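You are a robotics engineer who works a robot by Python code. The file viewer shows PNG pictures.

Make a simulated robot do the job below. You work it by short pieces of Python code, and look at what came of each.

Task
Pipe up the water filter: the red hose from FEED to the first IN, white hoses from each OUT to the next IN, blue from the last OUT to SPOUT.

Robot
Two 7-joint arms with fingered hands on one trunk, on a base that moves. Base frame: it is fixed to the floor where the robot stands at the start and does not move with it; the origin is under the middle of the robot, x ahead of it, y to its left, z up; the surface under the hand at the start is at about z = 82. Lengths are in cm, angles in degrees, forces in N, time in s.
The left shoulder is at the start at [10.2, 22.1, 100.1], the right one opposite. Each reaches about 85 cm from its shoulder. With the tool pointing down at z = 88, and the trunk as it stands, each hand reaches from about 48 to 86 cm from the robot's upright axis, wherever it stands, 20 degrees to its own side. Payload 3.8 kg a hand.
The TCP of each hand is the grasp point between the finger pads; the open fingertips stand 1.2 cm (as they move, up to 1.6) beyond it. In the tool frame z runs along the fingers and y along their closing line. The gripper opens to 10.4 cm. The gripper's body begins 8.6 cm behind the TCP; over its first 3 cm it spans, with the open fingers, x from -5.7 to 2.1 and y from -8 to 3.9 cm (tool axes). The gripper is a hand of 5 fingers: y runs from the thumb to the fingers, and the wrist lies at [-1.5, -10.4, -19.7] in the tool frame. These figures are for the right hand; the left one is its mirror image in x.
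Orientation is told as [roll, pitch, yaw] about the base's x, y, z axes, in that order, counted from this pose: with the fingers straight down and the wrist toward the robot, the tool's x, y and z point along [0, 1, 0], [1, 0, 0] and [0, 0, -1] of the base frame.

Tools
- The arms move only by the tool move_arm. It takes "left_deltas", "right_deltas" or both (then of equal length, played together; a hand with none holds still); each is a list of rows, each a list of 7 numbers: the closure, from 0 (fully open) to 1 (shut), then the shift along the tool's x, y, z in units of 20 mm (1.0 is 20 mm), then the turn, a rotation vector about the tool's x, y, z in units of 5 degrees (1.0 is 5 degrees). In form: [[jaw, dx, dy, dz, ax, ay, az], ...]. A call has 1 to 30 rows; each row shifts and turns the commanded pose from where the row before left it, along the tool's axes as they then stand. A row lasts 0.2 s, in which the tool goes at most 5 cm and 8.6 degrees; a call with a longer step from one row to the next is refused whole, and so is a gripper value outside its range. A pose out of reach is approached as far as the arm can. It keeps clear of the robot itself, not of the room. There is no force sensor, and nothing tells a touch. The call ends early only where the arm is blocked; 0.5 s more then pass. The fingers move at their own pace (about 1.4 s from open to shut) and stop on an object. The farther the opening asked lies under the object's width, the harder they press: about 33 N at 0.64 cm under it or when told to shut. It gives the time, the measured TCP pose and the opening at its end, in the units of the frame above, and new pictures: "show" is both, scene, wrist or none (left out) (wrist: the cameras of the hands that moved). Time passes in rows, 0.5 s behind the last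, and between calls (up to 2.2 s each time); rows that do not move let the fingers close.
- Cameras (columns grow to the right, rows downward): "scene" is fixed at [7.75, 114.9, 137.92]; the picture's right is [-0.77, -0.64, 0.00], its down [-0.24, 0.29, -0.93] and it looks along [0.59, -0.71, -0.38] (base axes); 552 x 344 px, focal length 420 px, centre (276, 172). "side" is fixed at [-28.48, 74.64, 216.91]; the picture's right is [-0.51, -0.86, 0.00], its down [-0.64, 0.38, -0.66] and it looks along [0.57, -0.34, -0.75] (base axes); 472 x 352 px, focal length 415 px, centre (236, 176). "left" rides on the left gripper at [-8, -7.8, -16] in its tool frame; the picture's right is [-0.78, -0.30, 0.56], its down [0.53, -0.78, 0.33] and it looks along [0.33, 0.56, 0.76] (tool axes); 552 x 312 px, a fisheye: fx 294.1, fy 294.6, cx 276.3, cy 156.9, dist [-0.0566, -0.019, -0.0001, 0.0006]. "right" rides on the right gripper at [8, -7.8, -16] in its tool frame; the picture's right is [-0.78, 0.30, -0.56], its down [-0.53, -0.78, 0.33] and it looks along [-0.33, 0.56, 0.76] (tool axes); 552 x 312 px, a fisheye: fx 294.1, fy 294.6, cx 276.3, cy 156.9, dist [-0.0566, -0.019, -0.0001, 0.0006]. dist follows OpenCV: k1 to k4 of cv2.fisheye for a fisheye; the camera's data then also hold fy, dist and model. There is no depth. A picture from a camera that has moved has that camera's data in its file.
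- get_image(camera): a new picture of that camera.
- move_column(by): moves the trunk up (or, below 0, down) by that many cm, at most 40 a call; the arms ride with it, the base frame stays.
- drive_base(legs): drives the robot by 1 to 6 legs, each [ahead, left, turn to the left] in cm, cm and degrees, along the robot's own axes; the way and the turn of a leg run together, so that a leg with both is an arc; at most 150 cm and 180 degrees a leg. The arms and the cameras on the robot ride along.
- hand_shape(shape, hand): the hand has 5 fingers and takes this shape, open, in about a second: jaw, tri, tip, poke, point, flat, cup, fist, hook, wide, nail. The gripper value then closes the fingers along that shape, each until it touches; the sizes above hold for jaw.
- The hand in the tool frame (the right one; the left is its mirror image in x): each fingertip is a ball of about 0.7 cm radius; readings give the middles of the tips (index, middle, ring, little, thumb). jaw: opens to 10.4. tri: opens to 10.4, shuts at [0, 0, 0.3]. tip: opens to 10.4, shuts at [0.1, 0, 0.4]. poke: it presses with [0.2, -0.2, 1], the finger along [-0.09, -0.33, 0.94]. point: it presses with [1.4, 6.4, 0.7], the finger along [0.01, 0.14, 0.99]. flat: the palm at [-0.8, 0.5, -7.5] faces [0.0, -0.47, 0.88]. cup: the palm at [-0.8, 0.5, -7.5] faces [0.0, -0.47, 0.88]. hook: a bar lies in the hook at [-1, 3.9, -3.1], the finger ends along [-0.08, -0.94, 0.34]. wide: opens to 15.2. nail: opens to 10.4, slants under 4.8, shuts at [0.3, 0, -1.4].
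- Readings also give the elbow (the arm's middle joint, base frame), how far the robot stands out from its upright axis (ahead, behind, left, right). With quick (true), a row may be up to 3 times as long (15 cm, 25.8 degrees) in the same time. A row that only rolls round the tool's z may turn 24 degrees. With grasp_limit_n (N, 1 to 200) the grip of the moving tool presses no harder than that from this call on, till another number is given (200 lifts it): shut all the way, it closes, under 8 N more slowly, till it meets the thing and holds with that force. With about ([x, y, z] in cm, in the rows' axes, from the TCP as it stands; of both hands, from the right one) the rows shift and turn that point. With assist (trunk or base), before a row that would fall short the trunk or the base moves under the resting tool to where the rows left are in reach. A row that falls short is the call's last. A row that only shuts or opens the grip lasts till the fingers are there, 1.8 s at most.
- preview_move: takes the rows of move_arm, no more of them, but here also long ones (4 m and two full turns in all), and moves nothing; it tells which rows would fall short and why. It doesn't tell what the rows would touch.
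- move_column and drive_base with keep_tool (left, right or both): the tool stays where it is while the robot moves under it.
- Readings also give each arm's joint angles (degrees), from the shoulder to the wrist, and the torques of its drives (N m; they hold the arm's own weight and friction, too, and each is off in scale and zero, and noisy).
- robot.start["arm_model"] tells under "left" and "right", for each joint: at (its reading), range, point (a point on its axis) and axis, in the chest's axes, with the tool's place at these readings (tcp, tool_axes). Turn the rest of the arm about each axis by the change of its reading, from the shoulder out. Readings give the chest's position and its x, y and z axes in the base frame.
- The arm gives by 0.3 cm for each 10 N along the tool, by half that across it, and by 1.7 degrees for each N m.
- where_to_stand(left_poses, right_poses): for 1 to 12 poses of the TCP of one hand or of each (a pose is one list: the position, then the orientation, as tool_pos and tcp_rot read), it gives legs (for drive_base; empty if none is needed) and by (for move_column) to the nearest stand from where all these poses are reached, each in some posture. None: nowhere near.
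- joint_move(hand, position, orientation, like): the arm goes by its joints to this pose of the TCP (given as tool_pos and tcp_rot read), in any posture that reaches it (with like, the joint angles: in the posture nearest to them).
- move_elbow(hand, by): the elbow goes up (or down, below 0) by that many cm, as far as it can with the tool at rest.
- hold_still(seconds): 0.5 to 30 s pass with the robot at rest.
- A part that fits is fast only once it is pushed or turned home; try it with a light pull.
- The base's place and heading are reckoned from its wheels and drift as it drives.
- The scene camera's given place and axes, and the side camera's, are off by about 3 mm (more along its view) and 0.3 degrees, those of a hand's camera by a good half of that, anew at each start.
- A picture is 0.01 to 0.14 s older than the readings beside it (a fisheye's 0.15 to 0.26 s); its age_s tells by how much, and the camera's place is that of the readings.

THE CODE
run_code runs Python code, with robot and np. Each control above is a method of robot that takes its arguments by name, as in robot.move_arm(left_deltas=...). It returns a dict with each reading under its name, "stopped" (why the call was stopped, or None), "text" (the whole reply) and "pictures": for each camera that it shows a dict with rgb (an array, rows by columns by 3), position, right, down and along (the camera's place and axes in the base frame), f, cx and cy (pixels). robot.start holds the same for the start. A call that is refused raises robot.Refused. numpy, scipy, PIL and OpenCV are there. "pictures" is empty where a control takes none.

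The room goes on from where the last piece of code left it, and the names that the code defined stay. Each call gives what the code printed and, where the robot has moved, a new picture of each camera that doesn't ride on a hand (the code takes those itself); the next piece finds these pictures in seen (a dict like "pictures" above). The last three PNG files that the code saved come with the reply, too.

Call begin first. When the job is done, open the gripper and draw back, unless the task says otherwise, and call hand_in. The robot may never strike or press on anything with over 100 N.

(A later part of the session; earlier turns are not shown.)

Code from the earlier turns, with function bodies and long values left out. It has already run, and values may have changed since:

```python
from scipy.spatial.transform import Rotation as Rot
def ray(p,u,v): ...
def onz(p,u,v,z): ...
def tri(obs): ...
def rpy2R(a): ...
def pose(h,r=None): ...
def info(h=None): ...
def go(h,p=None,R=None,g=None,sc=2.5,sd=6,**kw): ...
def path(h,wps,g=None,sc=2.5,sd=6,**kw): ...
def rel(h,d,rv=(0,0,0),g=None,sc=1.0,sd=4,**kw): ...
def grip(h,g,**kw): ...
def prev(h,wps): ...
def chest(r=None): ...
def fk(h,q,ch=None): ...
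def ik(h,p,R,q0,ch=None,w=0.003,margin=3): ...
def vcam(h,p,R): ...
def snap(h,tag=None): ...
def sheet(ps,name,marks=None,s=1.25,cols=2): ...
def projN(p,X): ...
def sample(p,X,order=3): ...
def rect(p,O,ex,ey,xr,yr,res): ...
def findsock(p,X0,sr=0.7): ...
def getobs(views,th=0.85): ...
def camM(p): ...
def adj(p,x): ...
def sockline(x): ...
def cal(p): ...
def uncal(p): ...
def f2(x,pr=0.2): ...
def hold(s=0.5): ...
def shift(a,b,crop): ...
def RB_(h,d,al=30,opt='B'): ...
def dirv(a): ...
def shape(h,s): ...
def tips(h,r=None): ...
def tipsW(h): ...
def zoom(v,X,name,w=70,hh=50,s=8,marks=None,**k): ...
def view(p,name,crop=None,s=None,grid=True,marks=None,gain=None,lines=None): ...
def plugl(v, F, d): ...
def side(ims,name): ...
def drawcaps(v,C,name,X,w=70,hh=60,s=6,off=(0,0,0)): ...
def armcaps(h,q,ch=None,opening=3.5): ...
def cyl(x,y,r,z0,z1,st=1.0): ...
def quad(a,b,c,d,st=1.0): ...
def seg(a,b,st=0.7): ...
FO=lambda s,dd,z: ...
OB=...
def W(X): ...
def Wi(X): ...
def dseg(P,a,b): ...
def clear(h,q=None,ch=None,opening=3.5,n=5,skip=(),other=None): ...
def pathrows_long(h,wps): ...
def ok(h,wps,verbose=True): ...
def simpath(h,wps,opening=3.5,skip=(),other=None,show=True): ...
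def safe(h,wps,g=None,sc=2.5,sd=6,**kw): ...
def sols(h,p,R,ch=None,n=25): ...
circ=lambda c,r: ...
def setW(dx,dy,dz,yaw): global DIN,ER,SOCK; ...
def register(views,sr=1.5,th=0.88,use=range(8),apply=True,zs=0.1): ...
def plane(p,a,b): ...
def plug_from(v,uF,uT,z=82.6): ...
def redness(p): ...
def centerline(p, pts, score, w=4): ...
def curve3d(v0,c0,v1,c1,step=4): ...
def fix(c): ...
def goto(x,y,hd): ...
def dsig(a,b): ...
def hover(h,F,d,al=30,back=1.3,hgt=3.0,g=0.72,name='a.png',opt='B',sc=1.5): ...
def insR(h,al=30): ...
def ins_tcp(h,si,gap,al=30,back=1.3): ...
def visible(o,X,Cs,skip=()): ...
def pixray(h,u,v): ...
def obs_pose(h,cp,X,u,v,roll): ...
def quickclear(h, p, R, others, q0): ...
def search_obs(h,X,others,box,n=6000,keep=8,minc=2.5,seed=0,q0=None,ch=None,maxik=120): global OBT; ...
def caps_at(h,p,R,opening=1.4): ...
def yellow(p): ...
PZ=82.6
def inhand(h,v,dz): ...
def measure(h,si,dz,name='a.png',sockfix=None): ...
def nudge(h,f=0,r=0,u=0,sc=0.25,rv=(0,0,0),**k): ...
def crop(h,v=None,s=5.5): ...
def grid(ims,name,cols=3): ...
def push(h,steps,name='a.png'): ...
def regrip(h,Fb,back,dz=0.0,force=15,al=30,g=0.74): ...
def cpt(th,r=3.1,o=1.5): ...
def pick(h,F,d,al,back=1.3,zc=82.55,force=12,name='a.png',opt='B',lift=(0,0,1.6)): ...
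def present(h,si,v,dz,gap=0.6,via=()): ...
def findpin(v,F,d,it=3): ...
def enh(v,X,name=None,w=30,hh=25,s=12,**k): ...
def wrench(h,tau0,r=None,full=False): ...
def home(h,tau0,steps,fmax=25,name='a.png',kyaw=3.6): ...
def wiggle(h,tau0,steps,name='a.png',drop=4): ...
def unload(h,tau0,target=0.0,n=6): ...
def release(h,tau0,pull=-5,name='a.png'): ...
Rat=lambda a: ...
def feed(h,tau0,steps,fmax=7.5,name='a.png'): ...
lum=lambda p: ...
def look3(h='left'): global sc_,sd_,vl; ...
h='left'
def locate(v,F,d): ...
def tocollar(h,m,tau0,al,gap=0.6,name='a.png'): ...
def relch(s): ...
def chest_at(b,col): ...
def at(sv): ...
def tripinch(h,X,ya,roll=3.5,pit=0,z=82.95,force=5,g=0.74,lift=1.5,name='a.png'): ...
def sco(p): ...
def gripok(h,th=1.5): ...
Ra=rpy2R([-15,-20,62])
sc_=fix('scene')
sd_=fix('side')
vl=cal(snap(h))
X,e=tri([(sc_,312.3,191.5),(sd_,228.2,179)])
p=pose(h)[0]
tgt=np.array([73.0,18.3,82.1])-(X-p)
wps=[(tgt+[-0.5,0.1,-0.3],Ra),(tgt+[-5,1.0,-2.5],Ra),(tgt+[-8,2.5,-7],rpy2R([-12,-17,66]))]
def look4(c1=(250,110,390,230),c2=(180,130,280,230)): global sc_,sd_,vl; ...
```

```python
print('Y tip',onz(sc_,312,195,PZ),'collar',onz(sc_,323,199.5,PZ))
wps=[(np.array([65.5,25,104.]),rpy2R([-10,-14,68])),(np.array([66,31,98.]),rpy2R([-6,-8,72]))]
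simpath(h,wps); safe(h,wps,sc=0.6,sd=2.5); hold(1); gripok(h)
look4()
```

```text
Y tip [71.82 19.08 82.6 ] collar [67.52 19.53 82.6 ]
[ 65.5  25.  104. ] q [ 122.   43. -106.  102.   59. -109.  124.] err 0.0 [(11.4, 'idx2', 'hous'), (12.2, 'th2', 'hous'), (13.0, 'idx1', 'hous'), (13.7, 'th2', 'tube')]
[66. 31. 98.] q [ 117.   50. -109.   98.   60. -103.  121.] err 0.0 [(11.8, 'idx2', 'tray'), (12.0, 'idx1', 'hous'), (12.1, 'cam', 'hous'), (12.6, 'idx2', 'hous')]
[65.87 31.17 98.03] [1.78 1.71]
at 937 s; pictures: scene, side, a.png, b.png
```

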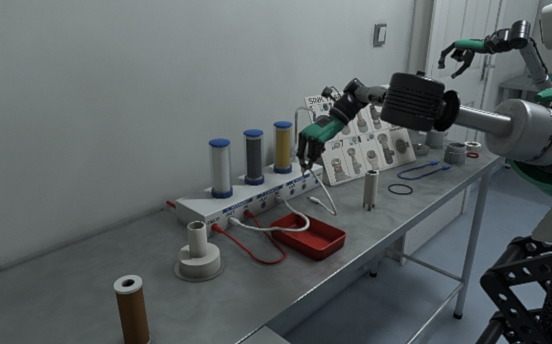

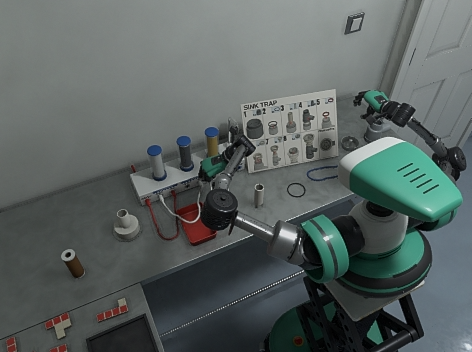

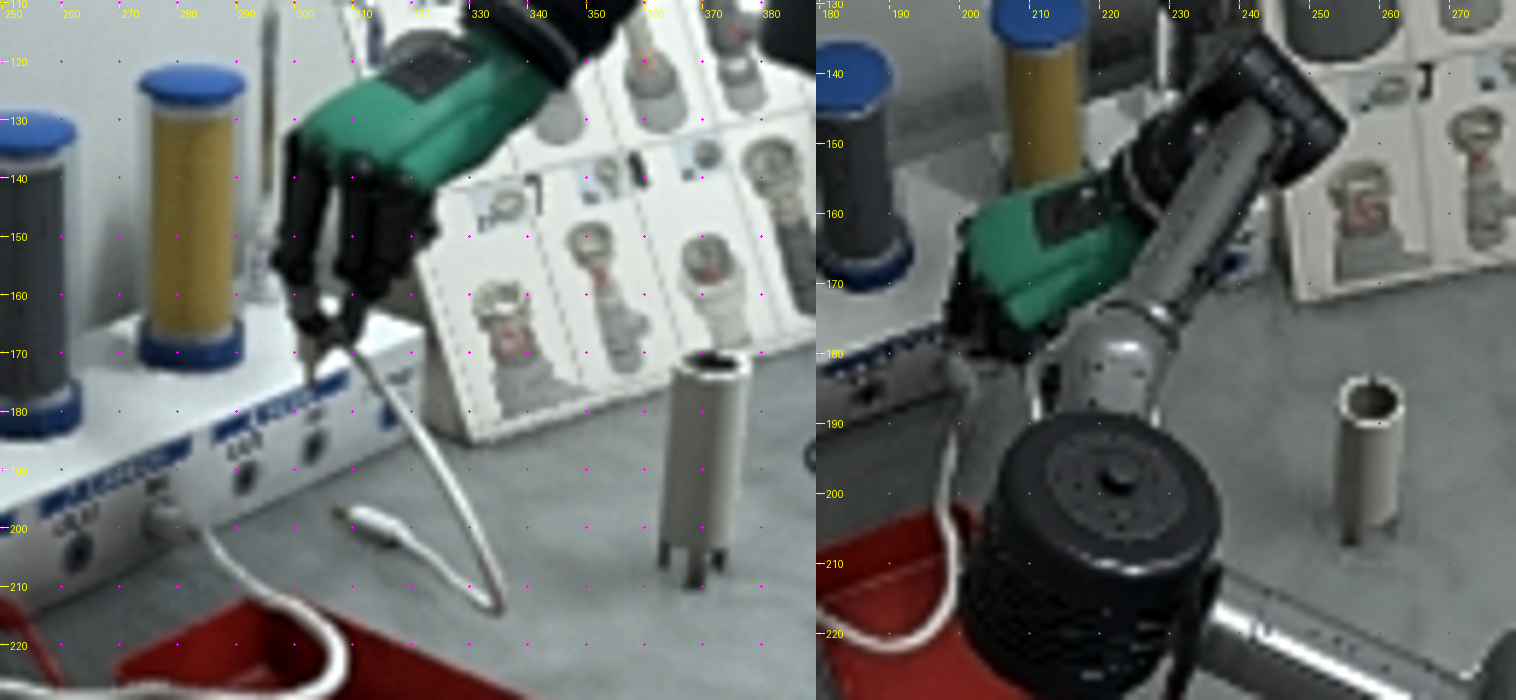

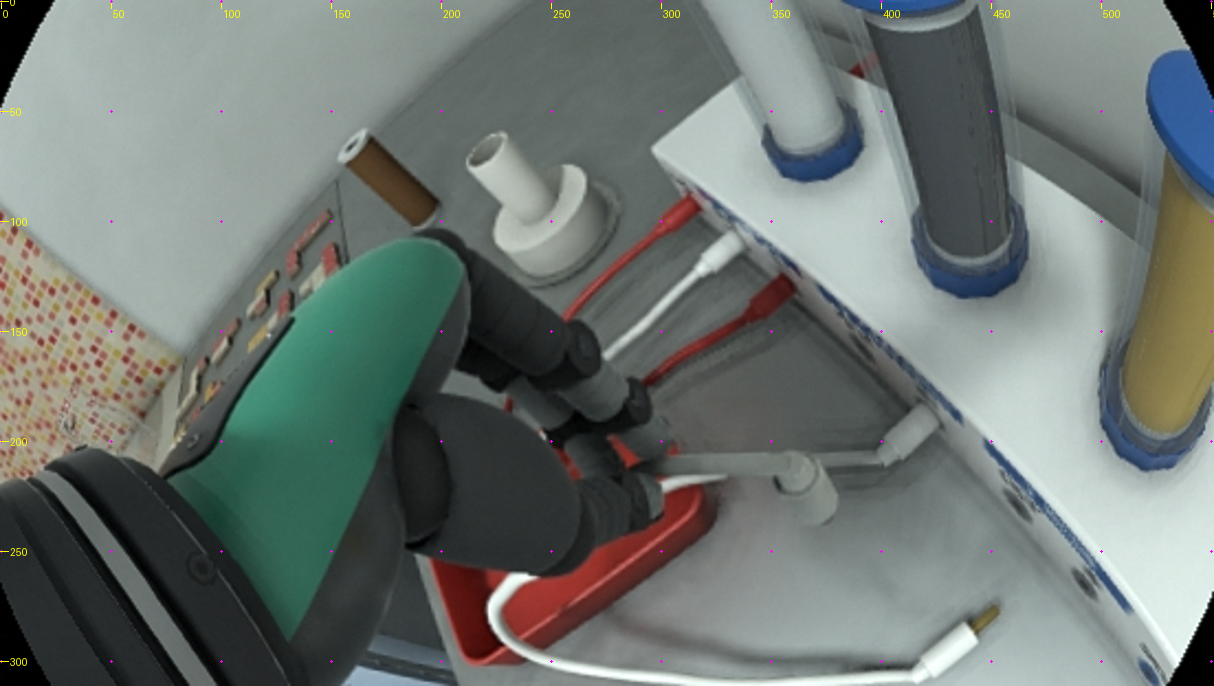

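```python
X,e=tri([(sc_,302.5,168),(vl,366,222)]); p,R=pose(h); print(X,e,X-p, R.T@(X-p))
print('knee',tri([(sc_,335,213.5),(vl,225,280)]))
R3=rpy2R([0,0,80]); off=R3@R.T@(X+[0,0,2.2]-p); print(off)
tg=np.array([74.6,36.2,0])-off; tg[2]=90.0
wps=[(tg,R3)]
simpath(h,wps+[(tg-[0,0,2.5],R3)]); 
```

```text
[69.45 27.78 94.76] [0.14, 0.58] [ 3.58 -3.39 -3.27] [-4.13 -2.56  3.38]
knee (array([54.2 , 35.67, 89.02]), [2.29, 4.85])
[ 3.9  -2.96 -1.22]
[70.7  39.16 90.  ] q [ 111.   44. -117.   71.   69.  -89.  112.] err 0.0 [(1.9, 'cam', 'hous'), (3.5, 'strut', 'hous'), (5.0, 'th2', 'tray'), (6.4, 'idx2', 'tray')]
[70.7  39.16 87.5 ] q [ 109.   44. -117.   70.   69.  -86.  113.] err 0.0 [(1.2, 'cam', 'hous'), (2.5, 'strut', 'hous'), (3.6, 'th2', 'tray')]
at 937 s; pictures: none, as the robot has not moved
```

```python
R3=rpy2R([-4,0,78]); off=R3@R.T@(X+[0,0,2.2]-p); tg=np.array([74.4,36.2,0])-off; tg[2]=90.0
wps=[(tg+[-1.5,-1,3],R3),(tg,R3)]
simpath(h,wps); safe(h,wps,sc=0.5,sd=2.5); hold(2); gripok(h); print(clear(h,n=3,opening=1))
look4((230,150,370,250),(150,150,270,240))
```

```text
[69.03 38.31 93.  ] q [ 117.   51. -117.   83.   67.  -90.  115.] err 0.0 [(6.6, 'cam', 'hous'), (6.6, 'th2', 'tray'), (6.9, 'idx2', 'tray')]
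[70.53 39.31 90.  ] q [ 113.   49. -118.   77.   67.  -85.  115.] err 0.0 [(3.4, 'cam', 'hous'), (4.8, 'th2', 'tray'), (5.0, 'strut', 'hous')]
[70.52 39.28 90.06] [1.78 1.71]
[(3.4, 'cam', 'hous'), (4.8, 'th2', 'tray'), (5.0, 'strut', 'hous')]
at 945 s; pictures: scene, side, a.png, b.png
```

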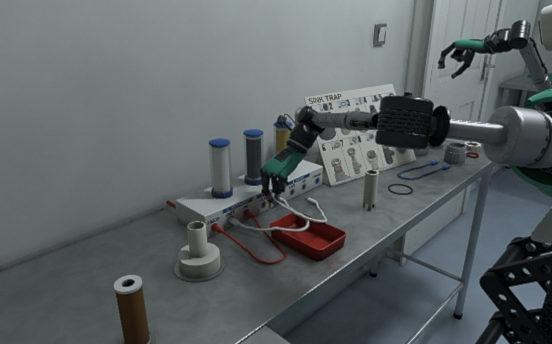

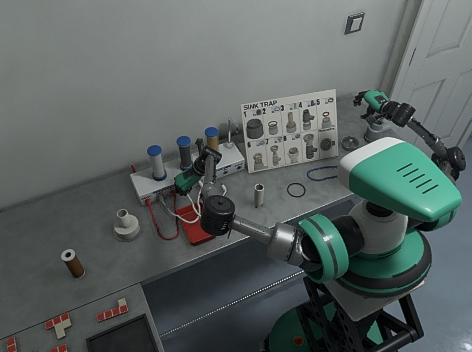

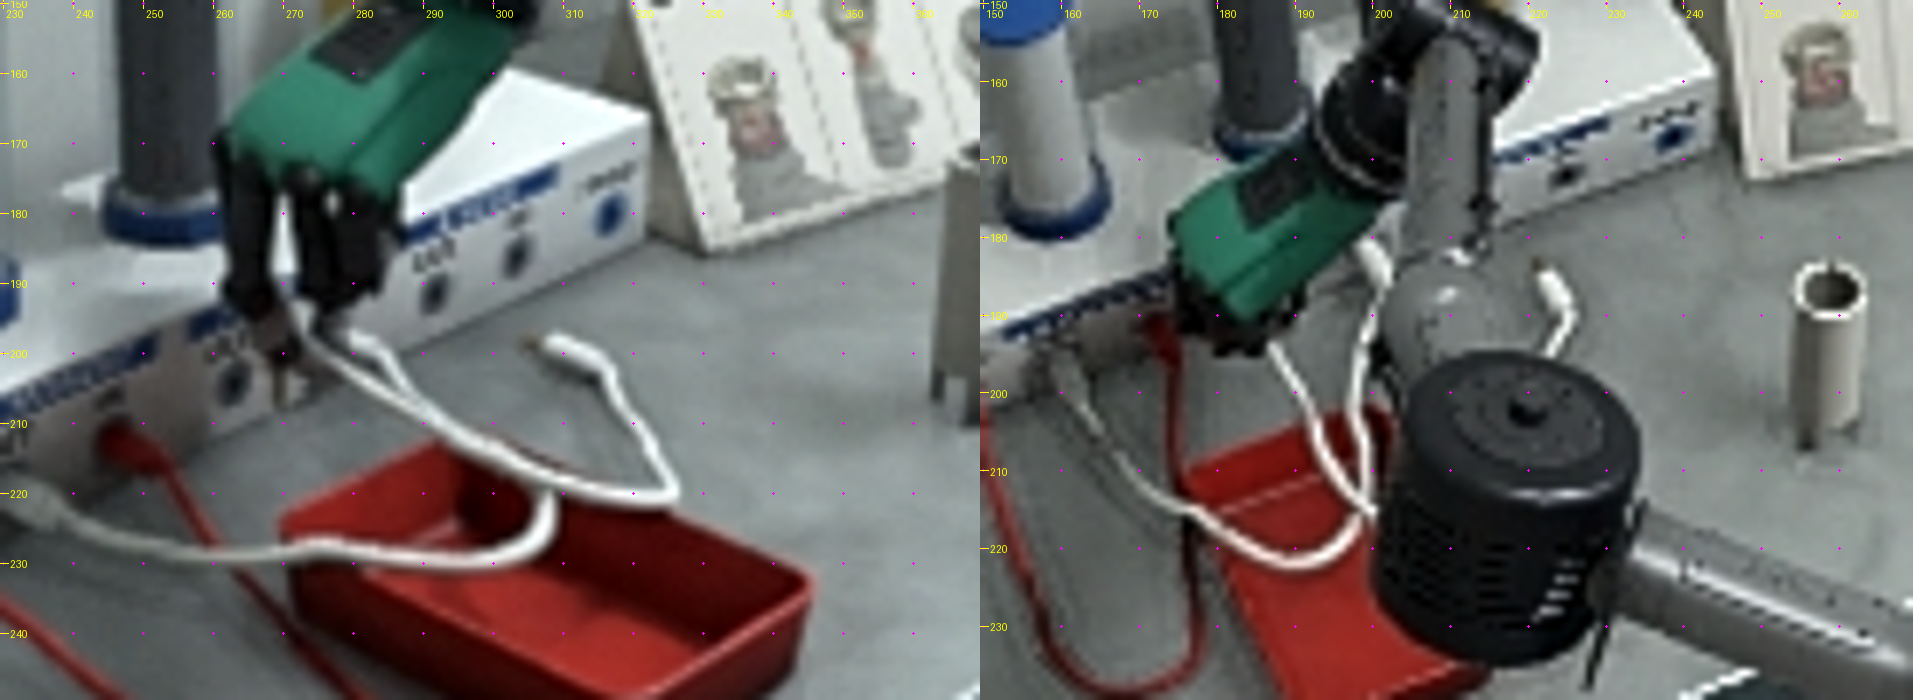

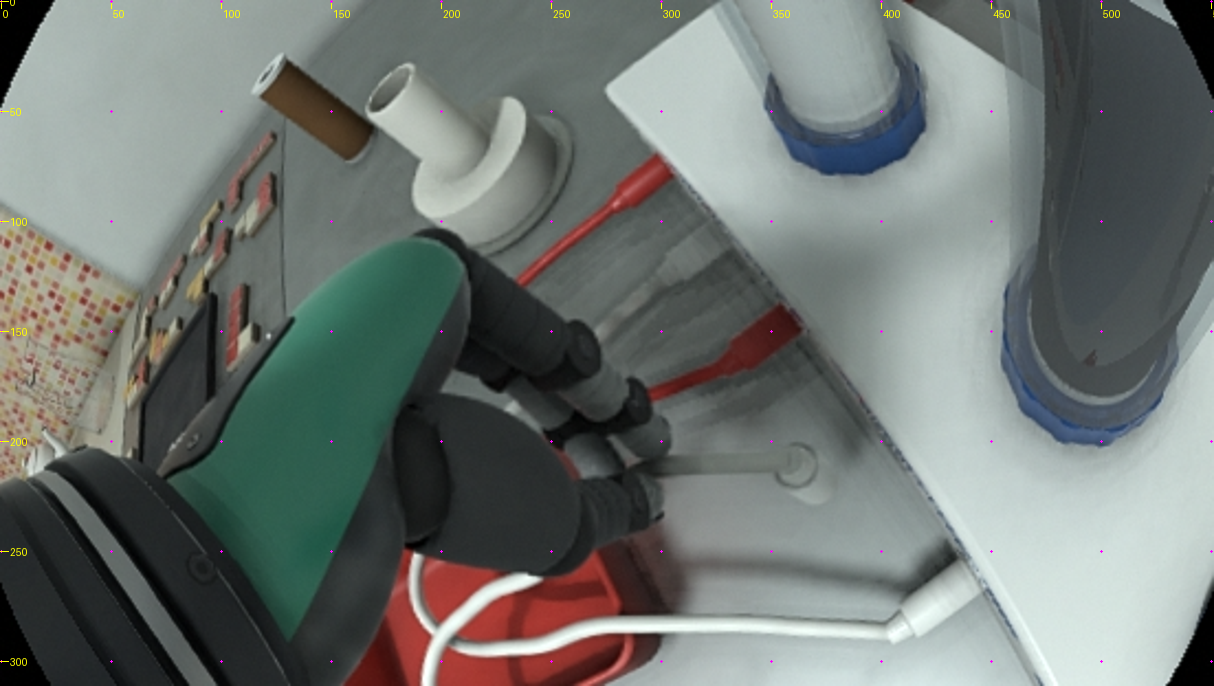

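```python
X,e=tri([(sc_,269.7,207.3),(vl,371,222)]); print(X,e)
p=pose(h)[0]
wps=[(p+[0.9,0,-1.0],R3),(p+[0.9,0,-1.9],R3),(p+[-0.8,0.1,-2.4],rpy2R([-1,0,78])),(p+[-2.2,0.2,-2.9],rpy2R([6,0,78]))]
simpath(h,wps,opening=1); safe(h,wps,sc=0.3,sd=1.5); hold(1); gripok(h); print(clear(h,n=3,opening=1))
look4((230,150,370,250),(150,150,270,240))
```

```text
[74.19 36.3  84.43] [0.36, 1.34]
[71.42 39.28 89.06] q [ 111.   47. -117.   74.   67.  -84.  114.] err 0.0 [(2.2, 'cam', 'hous'), (3.8, 'strut', 'hous'), (4.9, 'th2', 'tray')]
[71.42 39.28 88.16] q [ 110.   47. -117.   74.   66.  -83.  114.] err 0.0 [(1.9, 'cam', 'hous'), (3.4, 'strut', 'hous'), (4.5, 'th2', 'tray')]
[69.72 39.38 87.66] q [ 110.   48. -118.   76.   67.  -86.  114.] err 0.0 [(2.6, 'cam', 'hous'), (2.8, 'th2', 'tray'), (3.1, 'idx2', 'tray')]
[68.32 39.48 87.16] q [ 110.   45. -118.   73.   70.  -90.  109.] err 0.0 [(1.3, 'th2', 'tray'), (1.6, 'idx2', 'tray'), (2.3, 'cam', 'hous')]
[68.29 39.43 87.16] [1.94 1.82]
[(1.2, 'th2', 'tray'), (1.6, 'idx2', 'tray'), (2.3, 'cam', 'hous')]
at 951 s; pictures: scene, side, a.png, b.png
```

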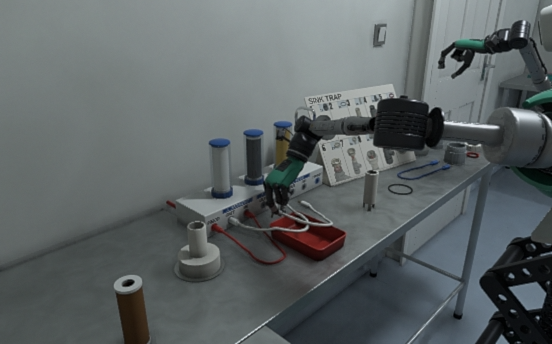

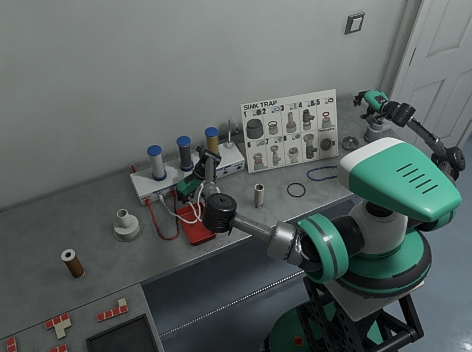

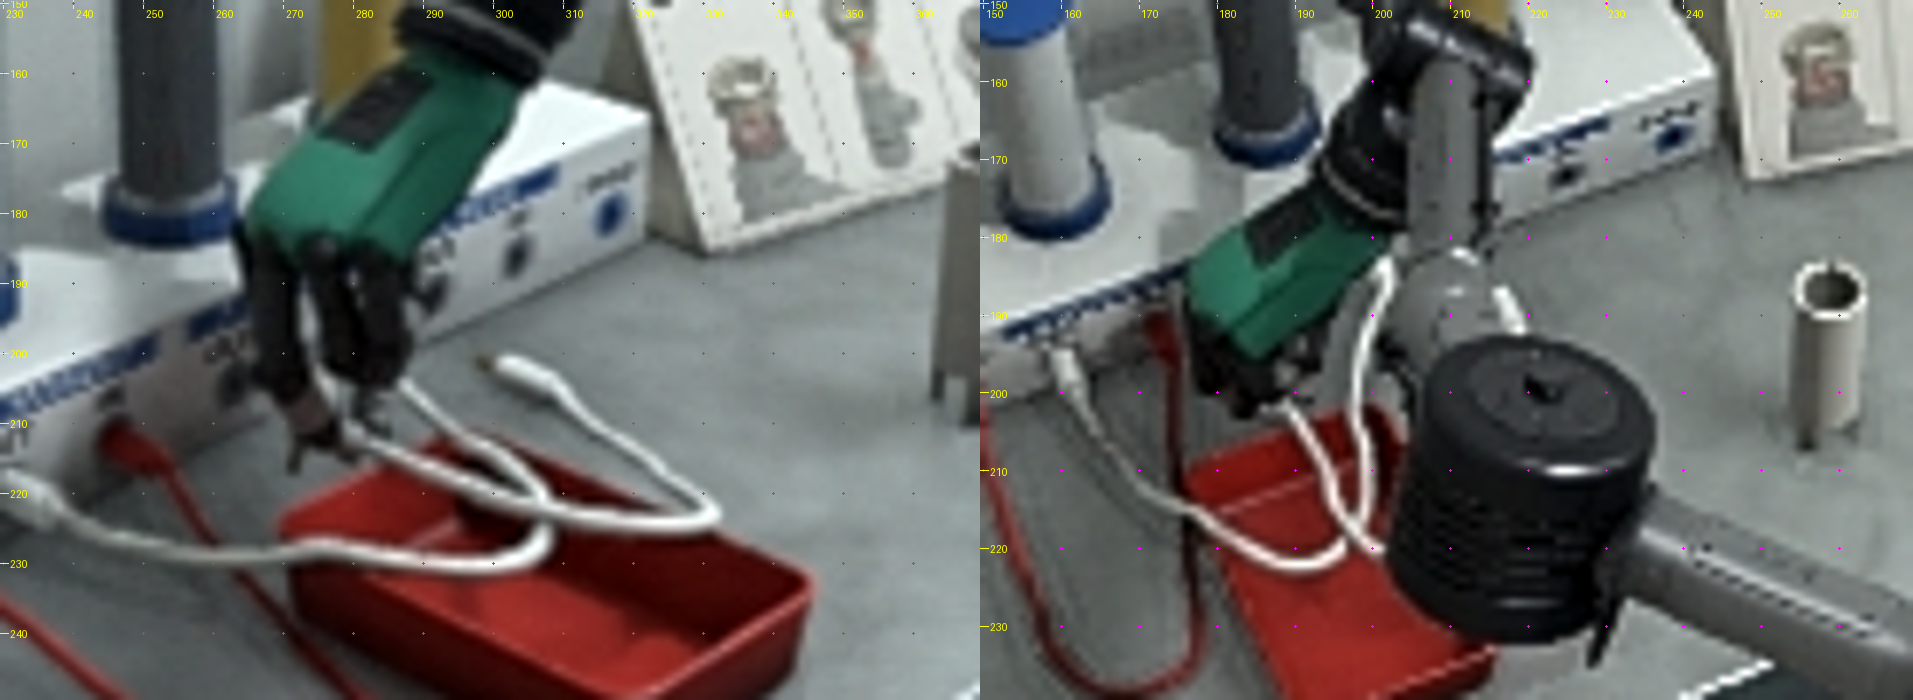

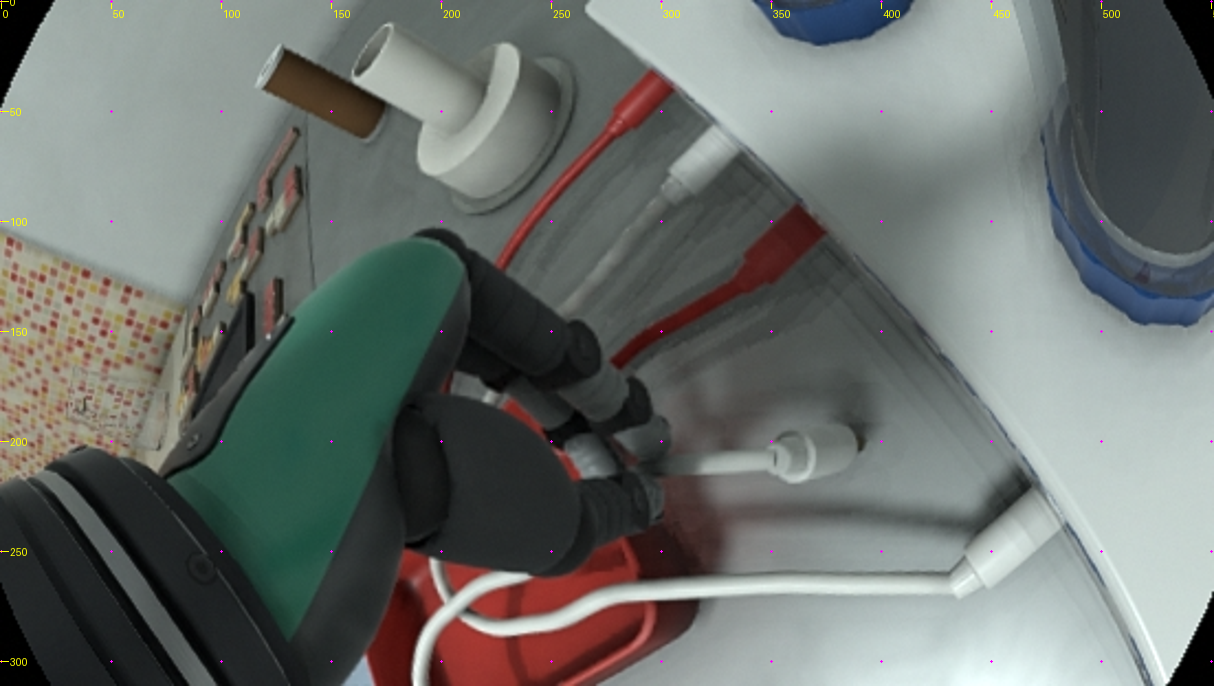

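```python
side([zoom(sc_,(274,208),None,18,16,20,gain=1),zoom(vl,(370,205),None,36,32,10,gain=1)],'a.png')
T,e=tri([(sc_,271.3,216.5),(vl,390,198)]); print('pin',T,e)
# collar end lies 4.9 from the pin, on the wrist ray
O,D=ray(vl,352,208); 
for t in np.arange(14,22,0.25):
    C=O+D*t
    if abs(np.linalg.norm(C-T)-4.8)<0.15: print(C,np.degrees(np.arcsin((C-T)[2]/4.8)))
print(pose(h)[0])
```

```text
pin [73.46 36.58 81.93] [0.6, 2.36]
[72.12 36.31 86.65] 80.0332481009975
[72.06 36.41 86.43] 69.72229258519609
[68.29 39.43 87.16]
at 951 s; pictures: a.png
```

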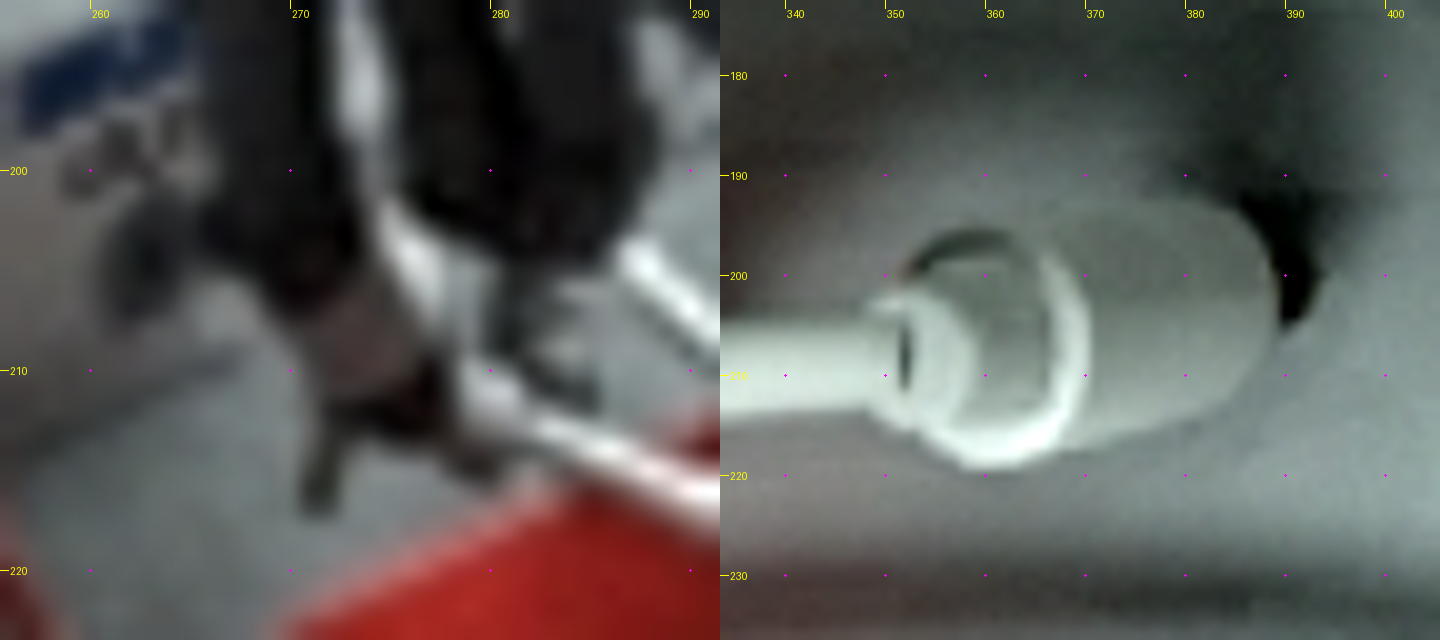

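```python
R4=rpy2R([0,0,76]); R5=rpy2R([8,0,76])
wps=[(np.array([69.5,39.4,88.2]),R4),(np.array([71.9,39.3,88.2]),R4)]
simpath(h,wps,opening=1); safe(h,wps,sc=0.3,sd=1.5); hold(1.5)
v=cal(snap(h)); i1=view(v,None,(280,150,460,280),4,gain=1)
wps=[(np.array([71.6,39.3,87.1]),R4),(np.array([70.6,39.3,86.6]),R4),(np.array([69.5,39.3,86.3]),rpy2R([4,0,76])),(np.array([68.6,39.3,86.3]),R5)]
simpath(h,wps,opening=1)
```

```text
[69.5 39.4 88.2] q [ 112.   48. -118.   77.   67.  -86.  112.] err 0.0 [(2.8, 'th2', 'tray'), (3.0, 'cam', 'hous'), (3.2, 'idx2', 'tray')]
[71.9 39.3 88.2] q [ 110.   43. -117.   68.   69.  -84.  108.] err 0.0 [(0.9, 'cam', 'hous'), (2.3, 'strut', 'hous'), (4.3, 'idx2', 'box')]
[71.6 39.3 87.1] q [ 108.   43. -117.   68.   68.  -83.  109.] err 0.0 [(1.1, 'cam', 'hous'), (2.4, 'strut', 'hous'), (4.3, 'idx1', 'box')]
[70.6 39.3 86.6] q [ 108.   45. -118.   72.   67.  -83.  111.] err 0.0 [(2.0, 'cam', 'hous'), (3.2, 'th2', 'tray'), (3.3, 'strut', 'hous')]
[69.5 39.3 86.3] q [ 108.   44. -118.   71.   69.  -86.  109.] err 0.0 [(2.1, 'cam', 'hous'), (2.1, 'th2', 'tray'), (2.5, 'idx2', 'tray')]
[68.6 39.3 86.3] q [ 108.   43. -118.   69.   70.  -89.  106.] err 0.0 [(1.2, 'th2', 'tray'), (1.6, 'idx2', 'tray'), (2.1, 'cam', 'hous')]
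at 956 s; pictures: scene, side
```

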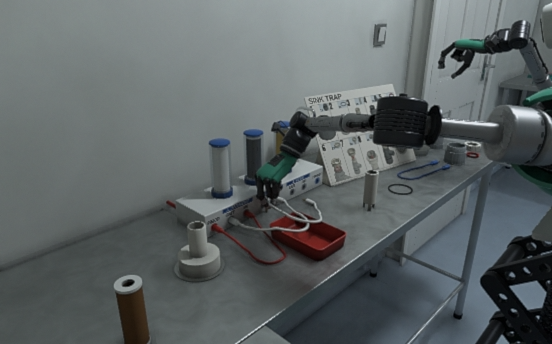

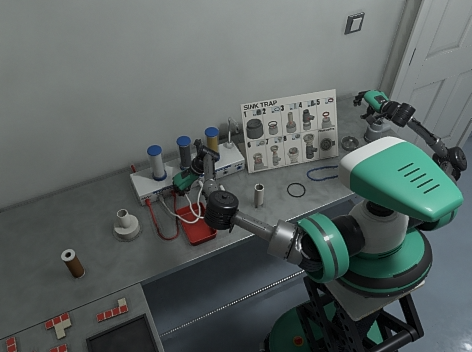

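```python
ims=[i1]
safe(h,wps[:2],sc=0.25,sd=1.5); hold(); ims.append(view(snap(h),None,(280,150,460,280),4,gain=1))
safe(h,wps[2:],sc=0.25,sd=1.5); hold(); gripok(h); vl=cal(snap(h)); ims.append(view(vl,None,(280,150,460,280),4,gain=1))
grid(ims,'c.png',2)
look4((230,150,370,250),(150,150,270,240))
```

```text
[68.48 39.33 86.33] [1.94 1.73]
at 962 s; pictures: scene, side, c.png, a.png, b.png
```

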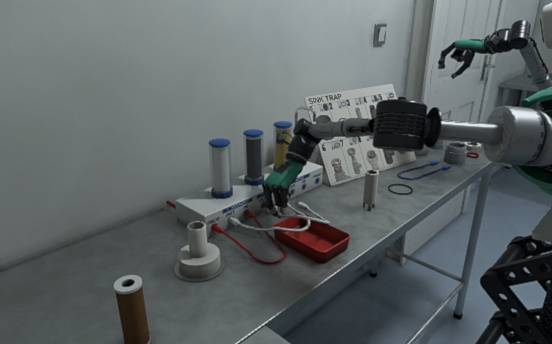

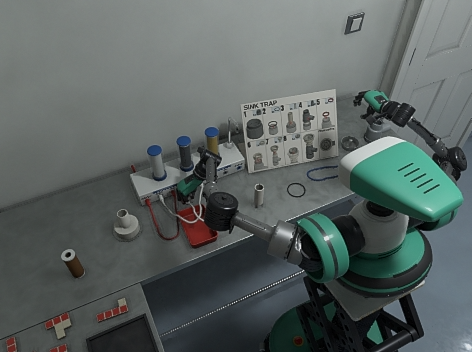

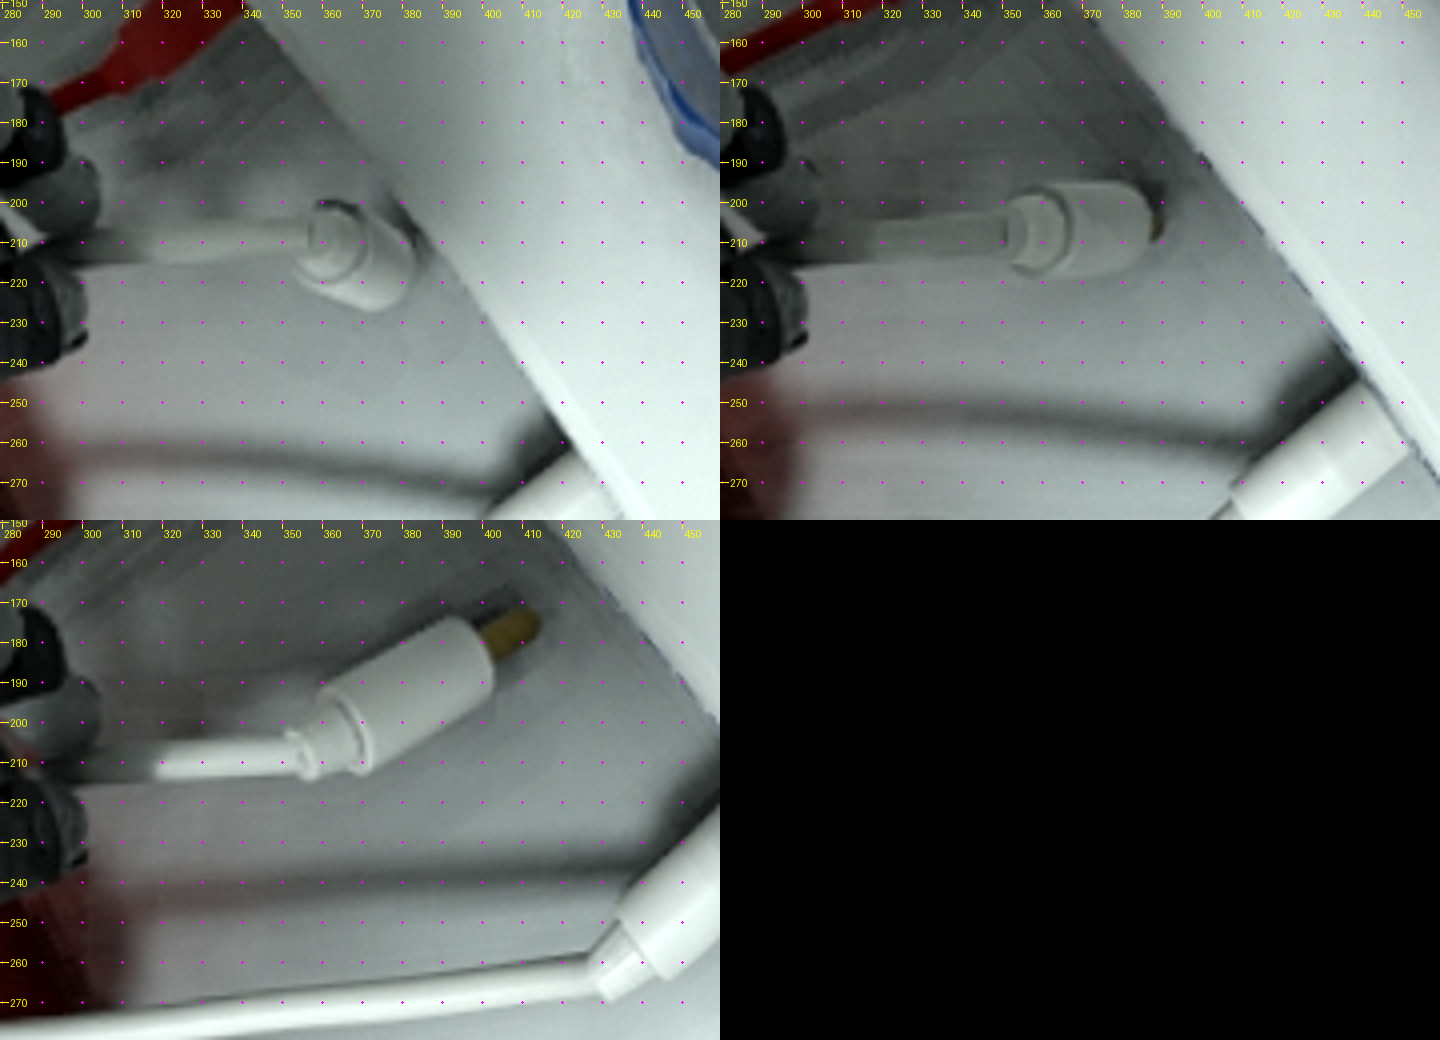

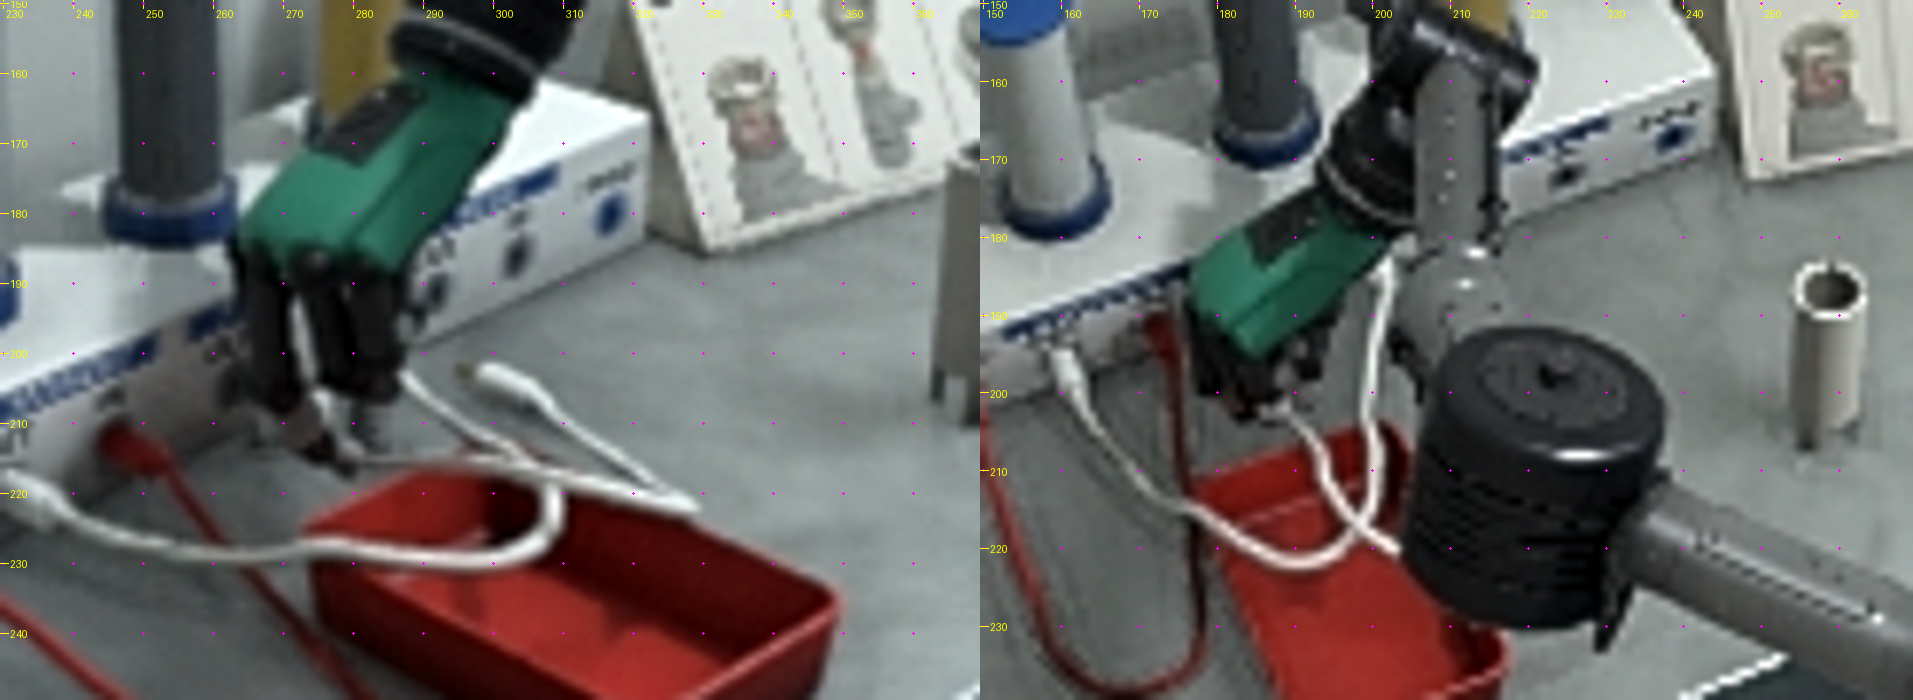

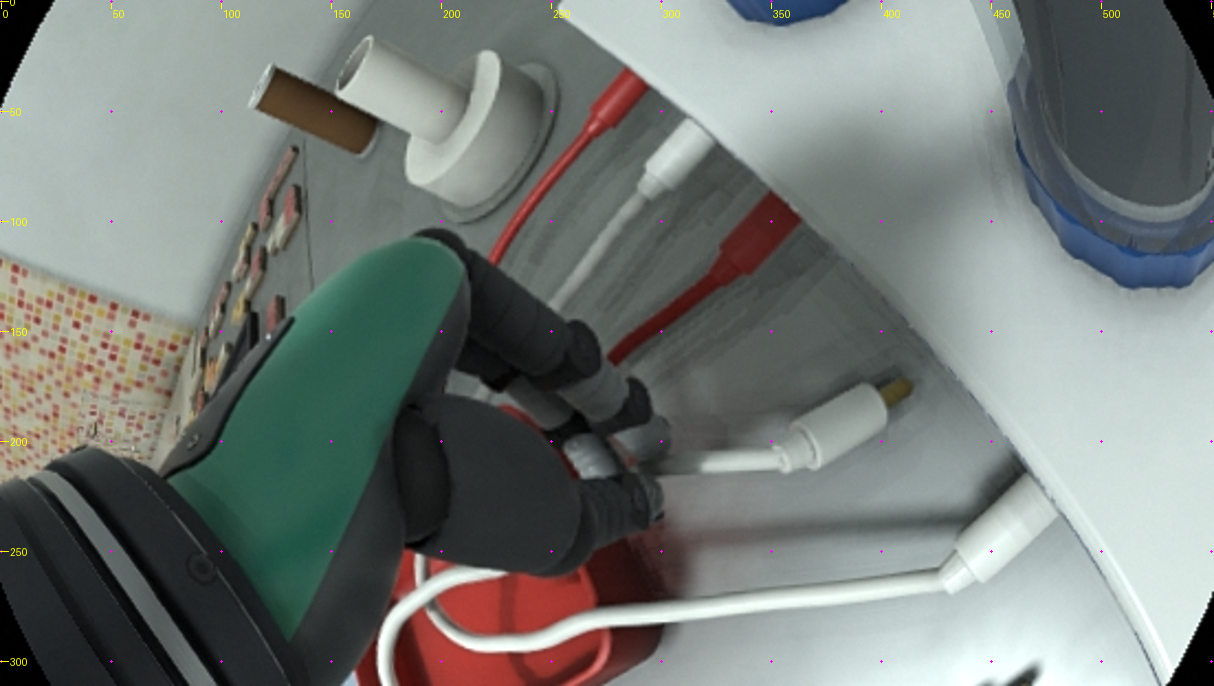

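```python
grip(h,0.88); hold(); grip(h,0.78); hold()
rel(h,(0.0,0,4.0),rv=np.degrees(Rot.from_matrix(rpy2R([-10,0,78])@pose(h)[1].T).as_rotvec()),sc=0.6); hold()
look4((230,150,370,270),(150,150,270,260))
```

```text
at 967 s; pictures: scene, side, a.png, b.png
```

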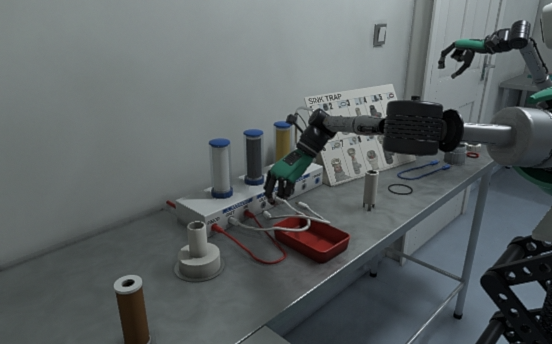

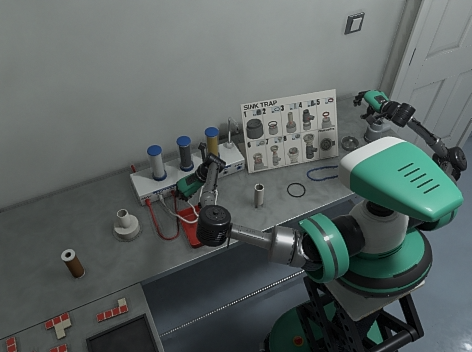

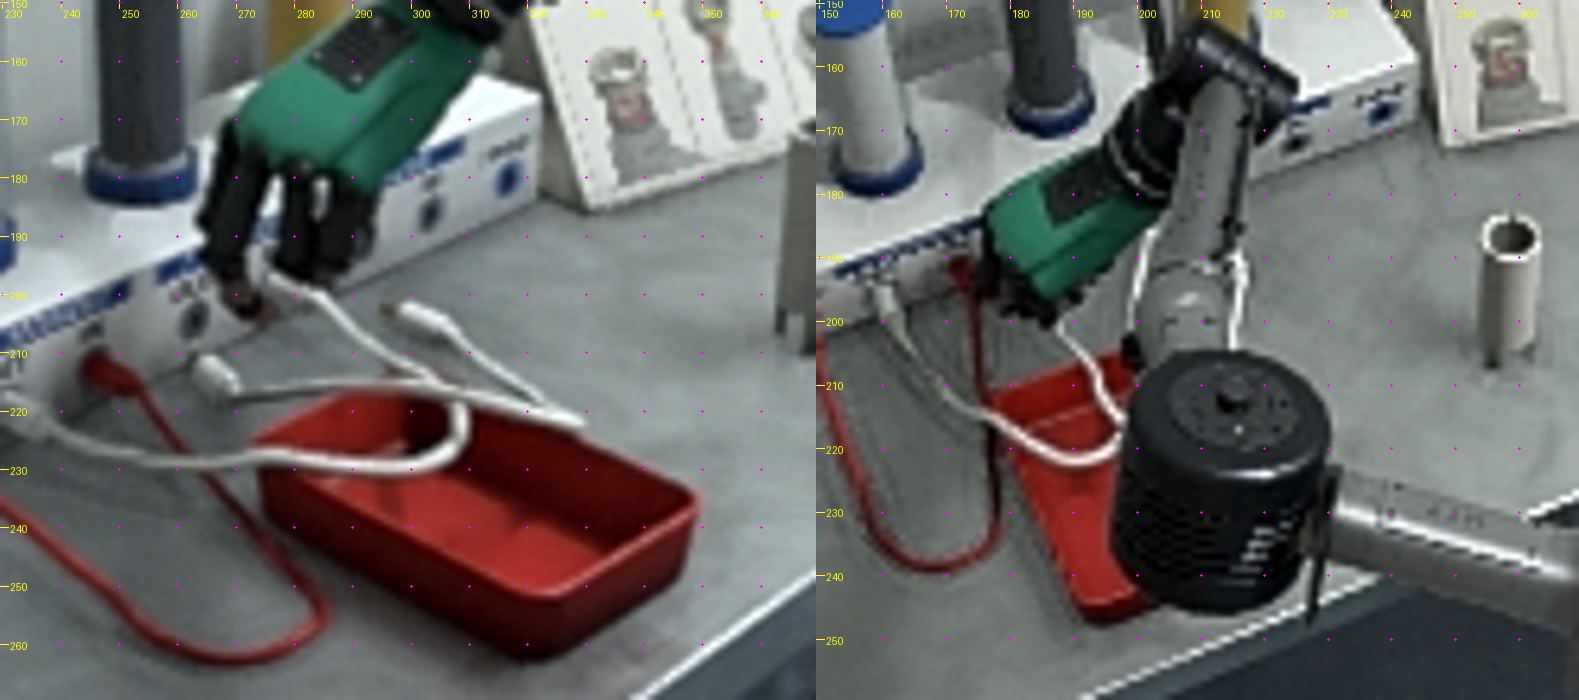

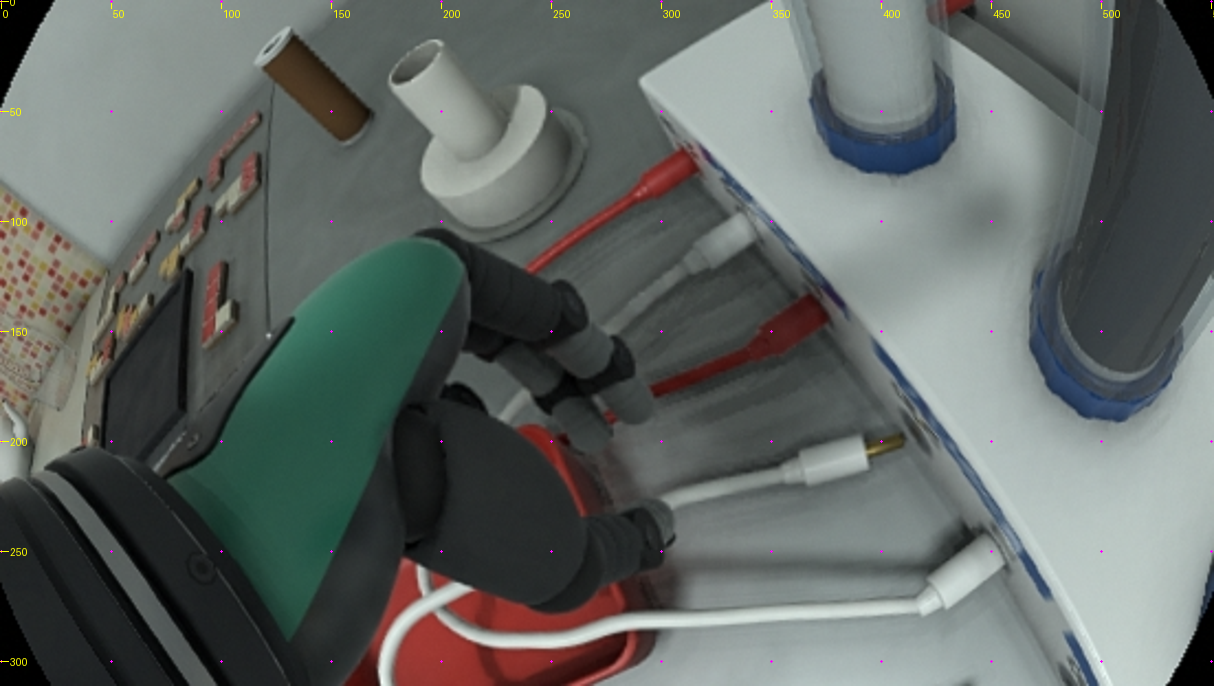

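```python
print('collar',*tri([(sc_,269.7,217),(vl,357,214.5)])); print('front',*tri([(sc_,264.3,212),(vl,392.5,205)])); print('tip',onz(vl,408,200,PZ),onz(vl,408,200,82.35))
print('Y',onz(sc_,295.5,202.3,PZ),onz(sc_,305.5,206,PZ))
# tray shift from rim corners, old vs new pixels in the scene camera
for a,b in (((268.8,224),(272.5,225.5)),((345.2,233),(349,235.3)),((320,249.7),(322.5,252.3))):
    print(onz(sc_,*b,85.6)-onz(sc_,*a,85.6))
```

```text
collar [72.4  38.28 82.83] [0.1, 0.32]
front [75.38 36.97 82.79] [0.25, 0.82]
tip [76.68 36.39 82.6 ] [76.72 36.45 82.35]
Y [72.67 26.26 82.6 ] [69.02 26.31 82.6 ]
[-1.2  -0.02  0.  ]
[-1.25  0.34  0.  ]
[-1.02  0.52  0.  ]
at 967 s; pictures: none, as the robot has not moved
```

```python
OB['tray']=OB['tray']+np.array([-1.2,0.3,0])
rel(h,(0,0,2),sc=1); shape(h,'tip'); grip(h,0.72)
F=np.array([75.38,36.97,PZ]); d=dirv(-23); al=24
v=hover(h,F,dirv(-25),al,1.25,hgt=2.2,name='b.png'); F,d=locate(v,F,d); print(clear(h,n=4,opening=2.8)); info('left')
```

```text
[74.11 37.56 85.14] q [ 106.   57. -118.   86.   48.  -60.  127.] err 0.0 [(1.4, 'idx2', 'box'), (1.6, 'idx1', 'box'), (2.8, 'th2', 'box'), (4.1, 'curl', 'tray')]
[74.11 37.56 82.94] q [ 103.   55. -118.   84.   47.  -58.  129.] err 0.0 [(1.4, 'idx2', 'box'), (1.6, 'idx1', 'box'), (2.2, 'curl', 'table')]
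F [75.52 36.88 82.6 ] dir -24.4
[(1.5, 'idx2', 'box'), (1.7, 'idx1', 'box'), (3.0, 'th2', 'box'), (3.4, 'curl', 'box')]
left pos [74.05, 37.58, 85.08] rot [-23.9, -0.2, 65.0] w 3.08 q [108.9, 56.6, -120.7, 87.0, 49.2, -59.7, 127.2] elb [33.66, 45.89, 114.59]
base [6.59, 2.4, -4.3] chest [8.17, 2.36, 113.61] t 973.4
at 973 s; pictures: scene, side, b.png
```

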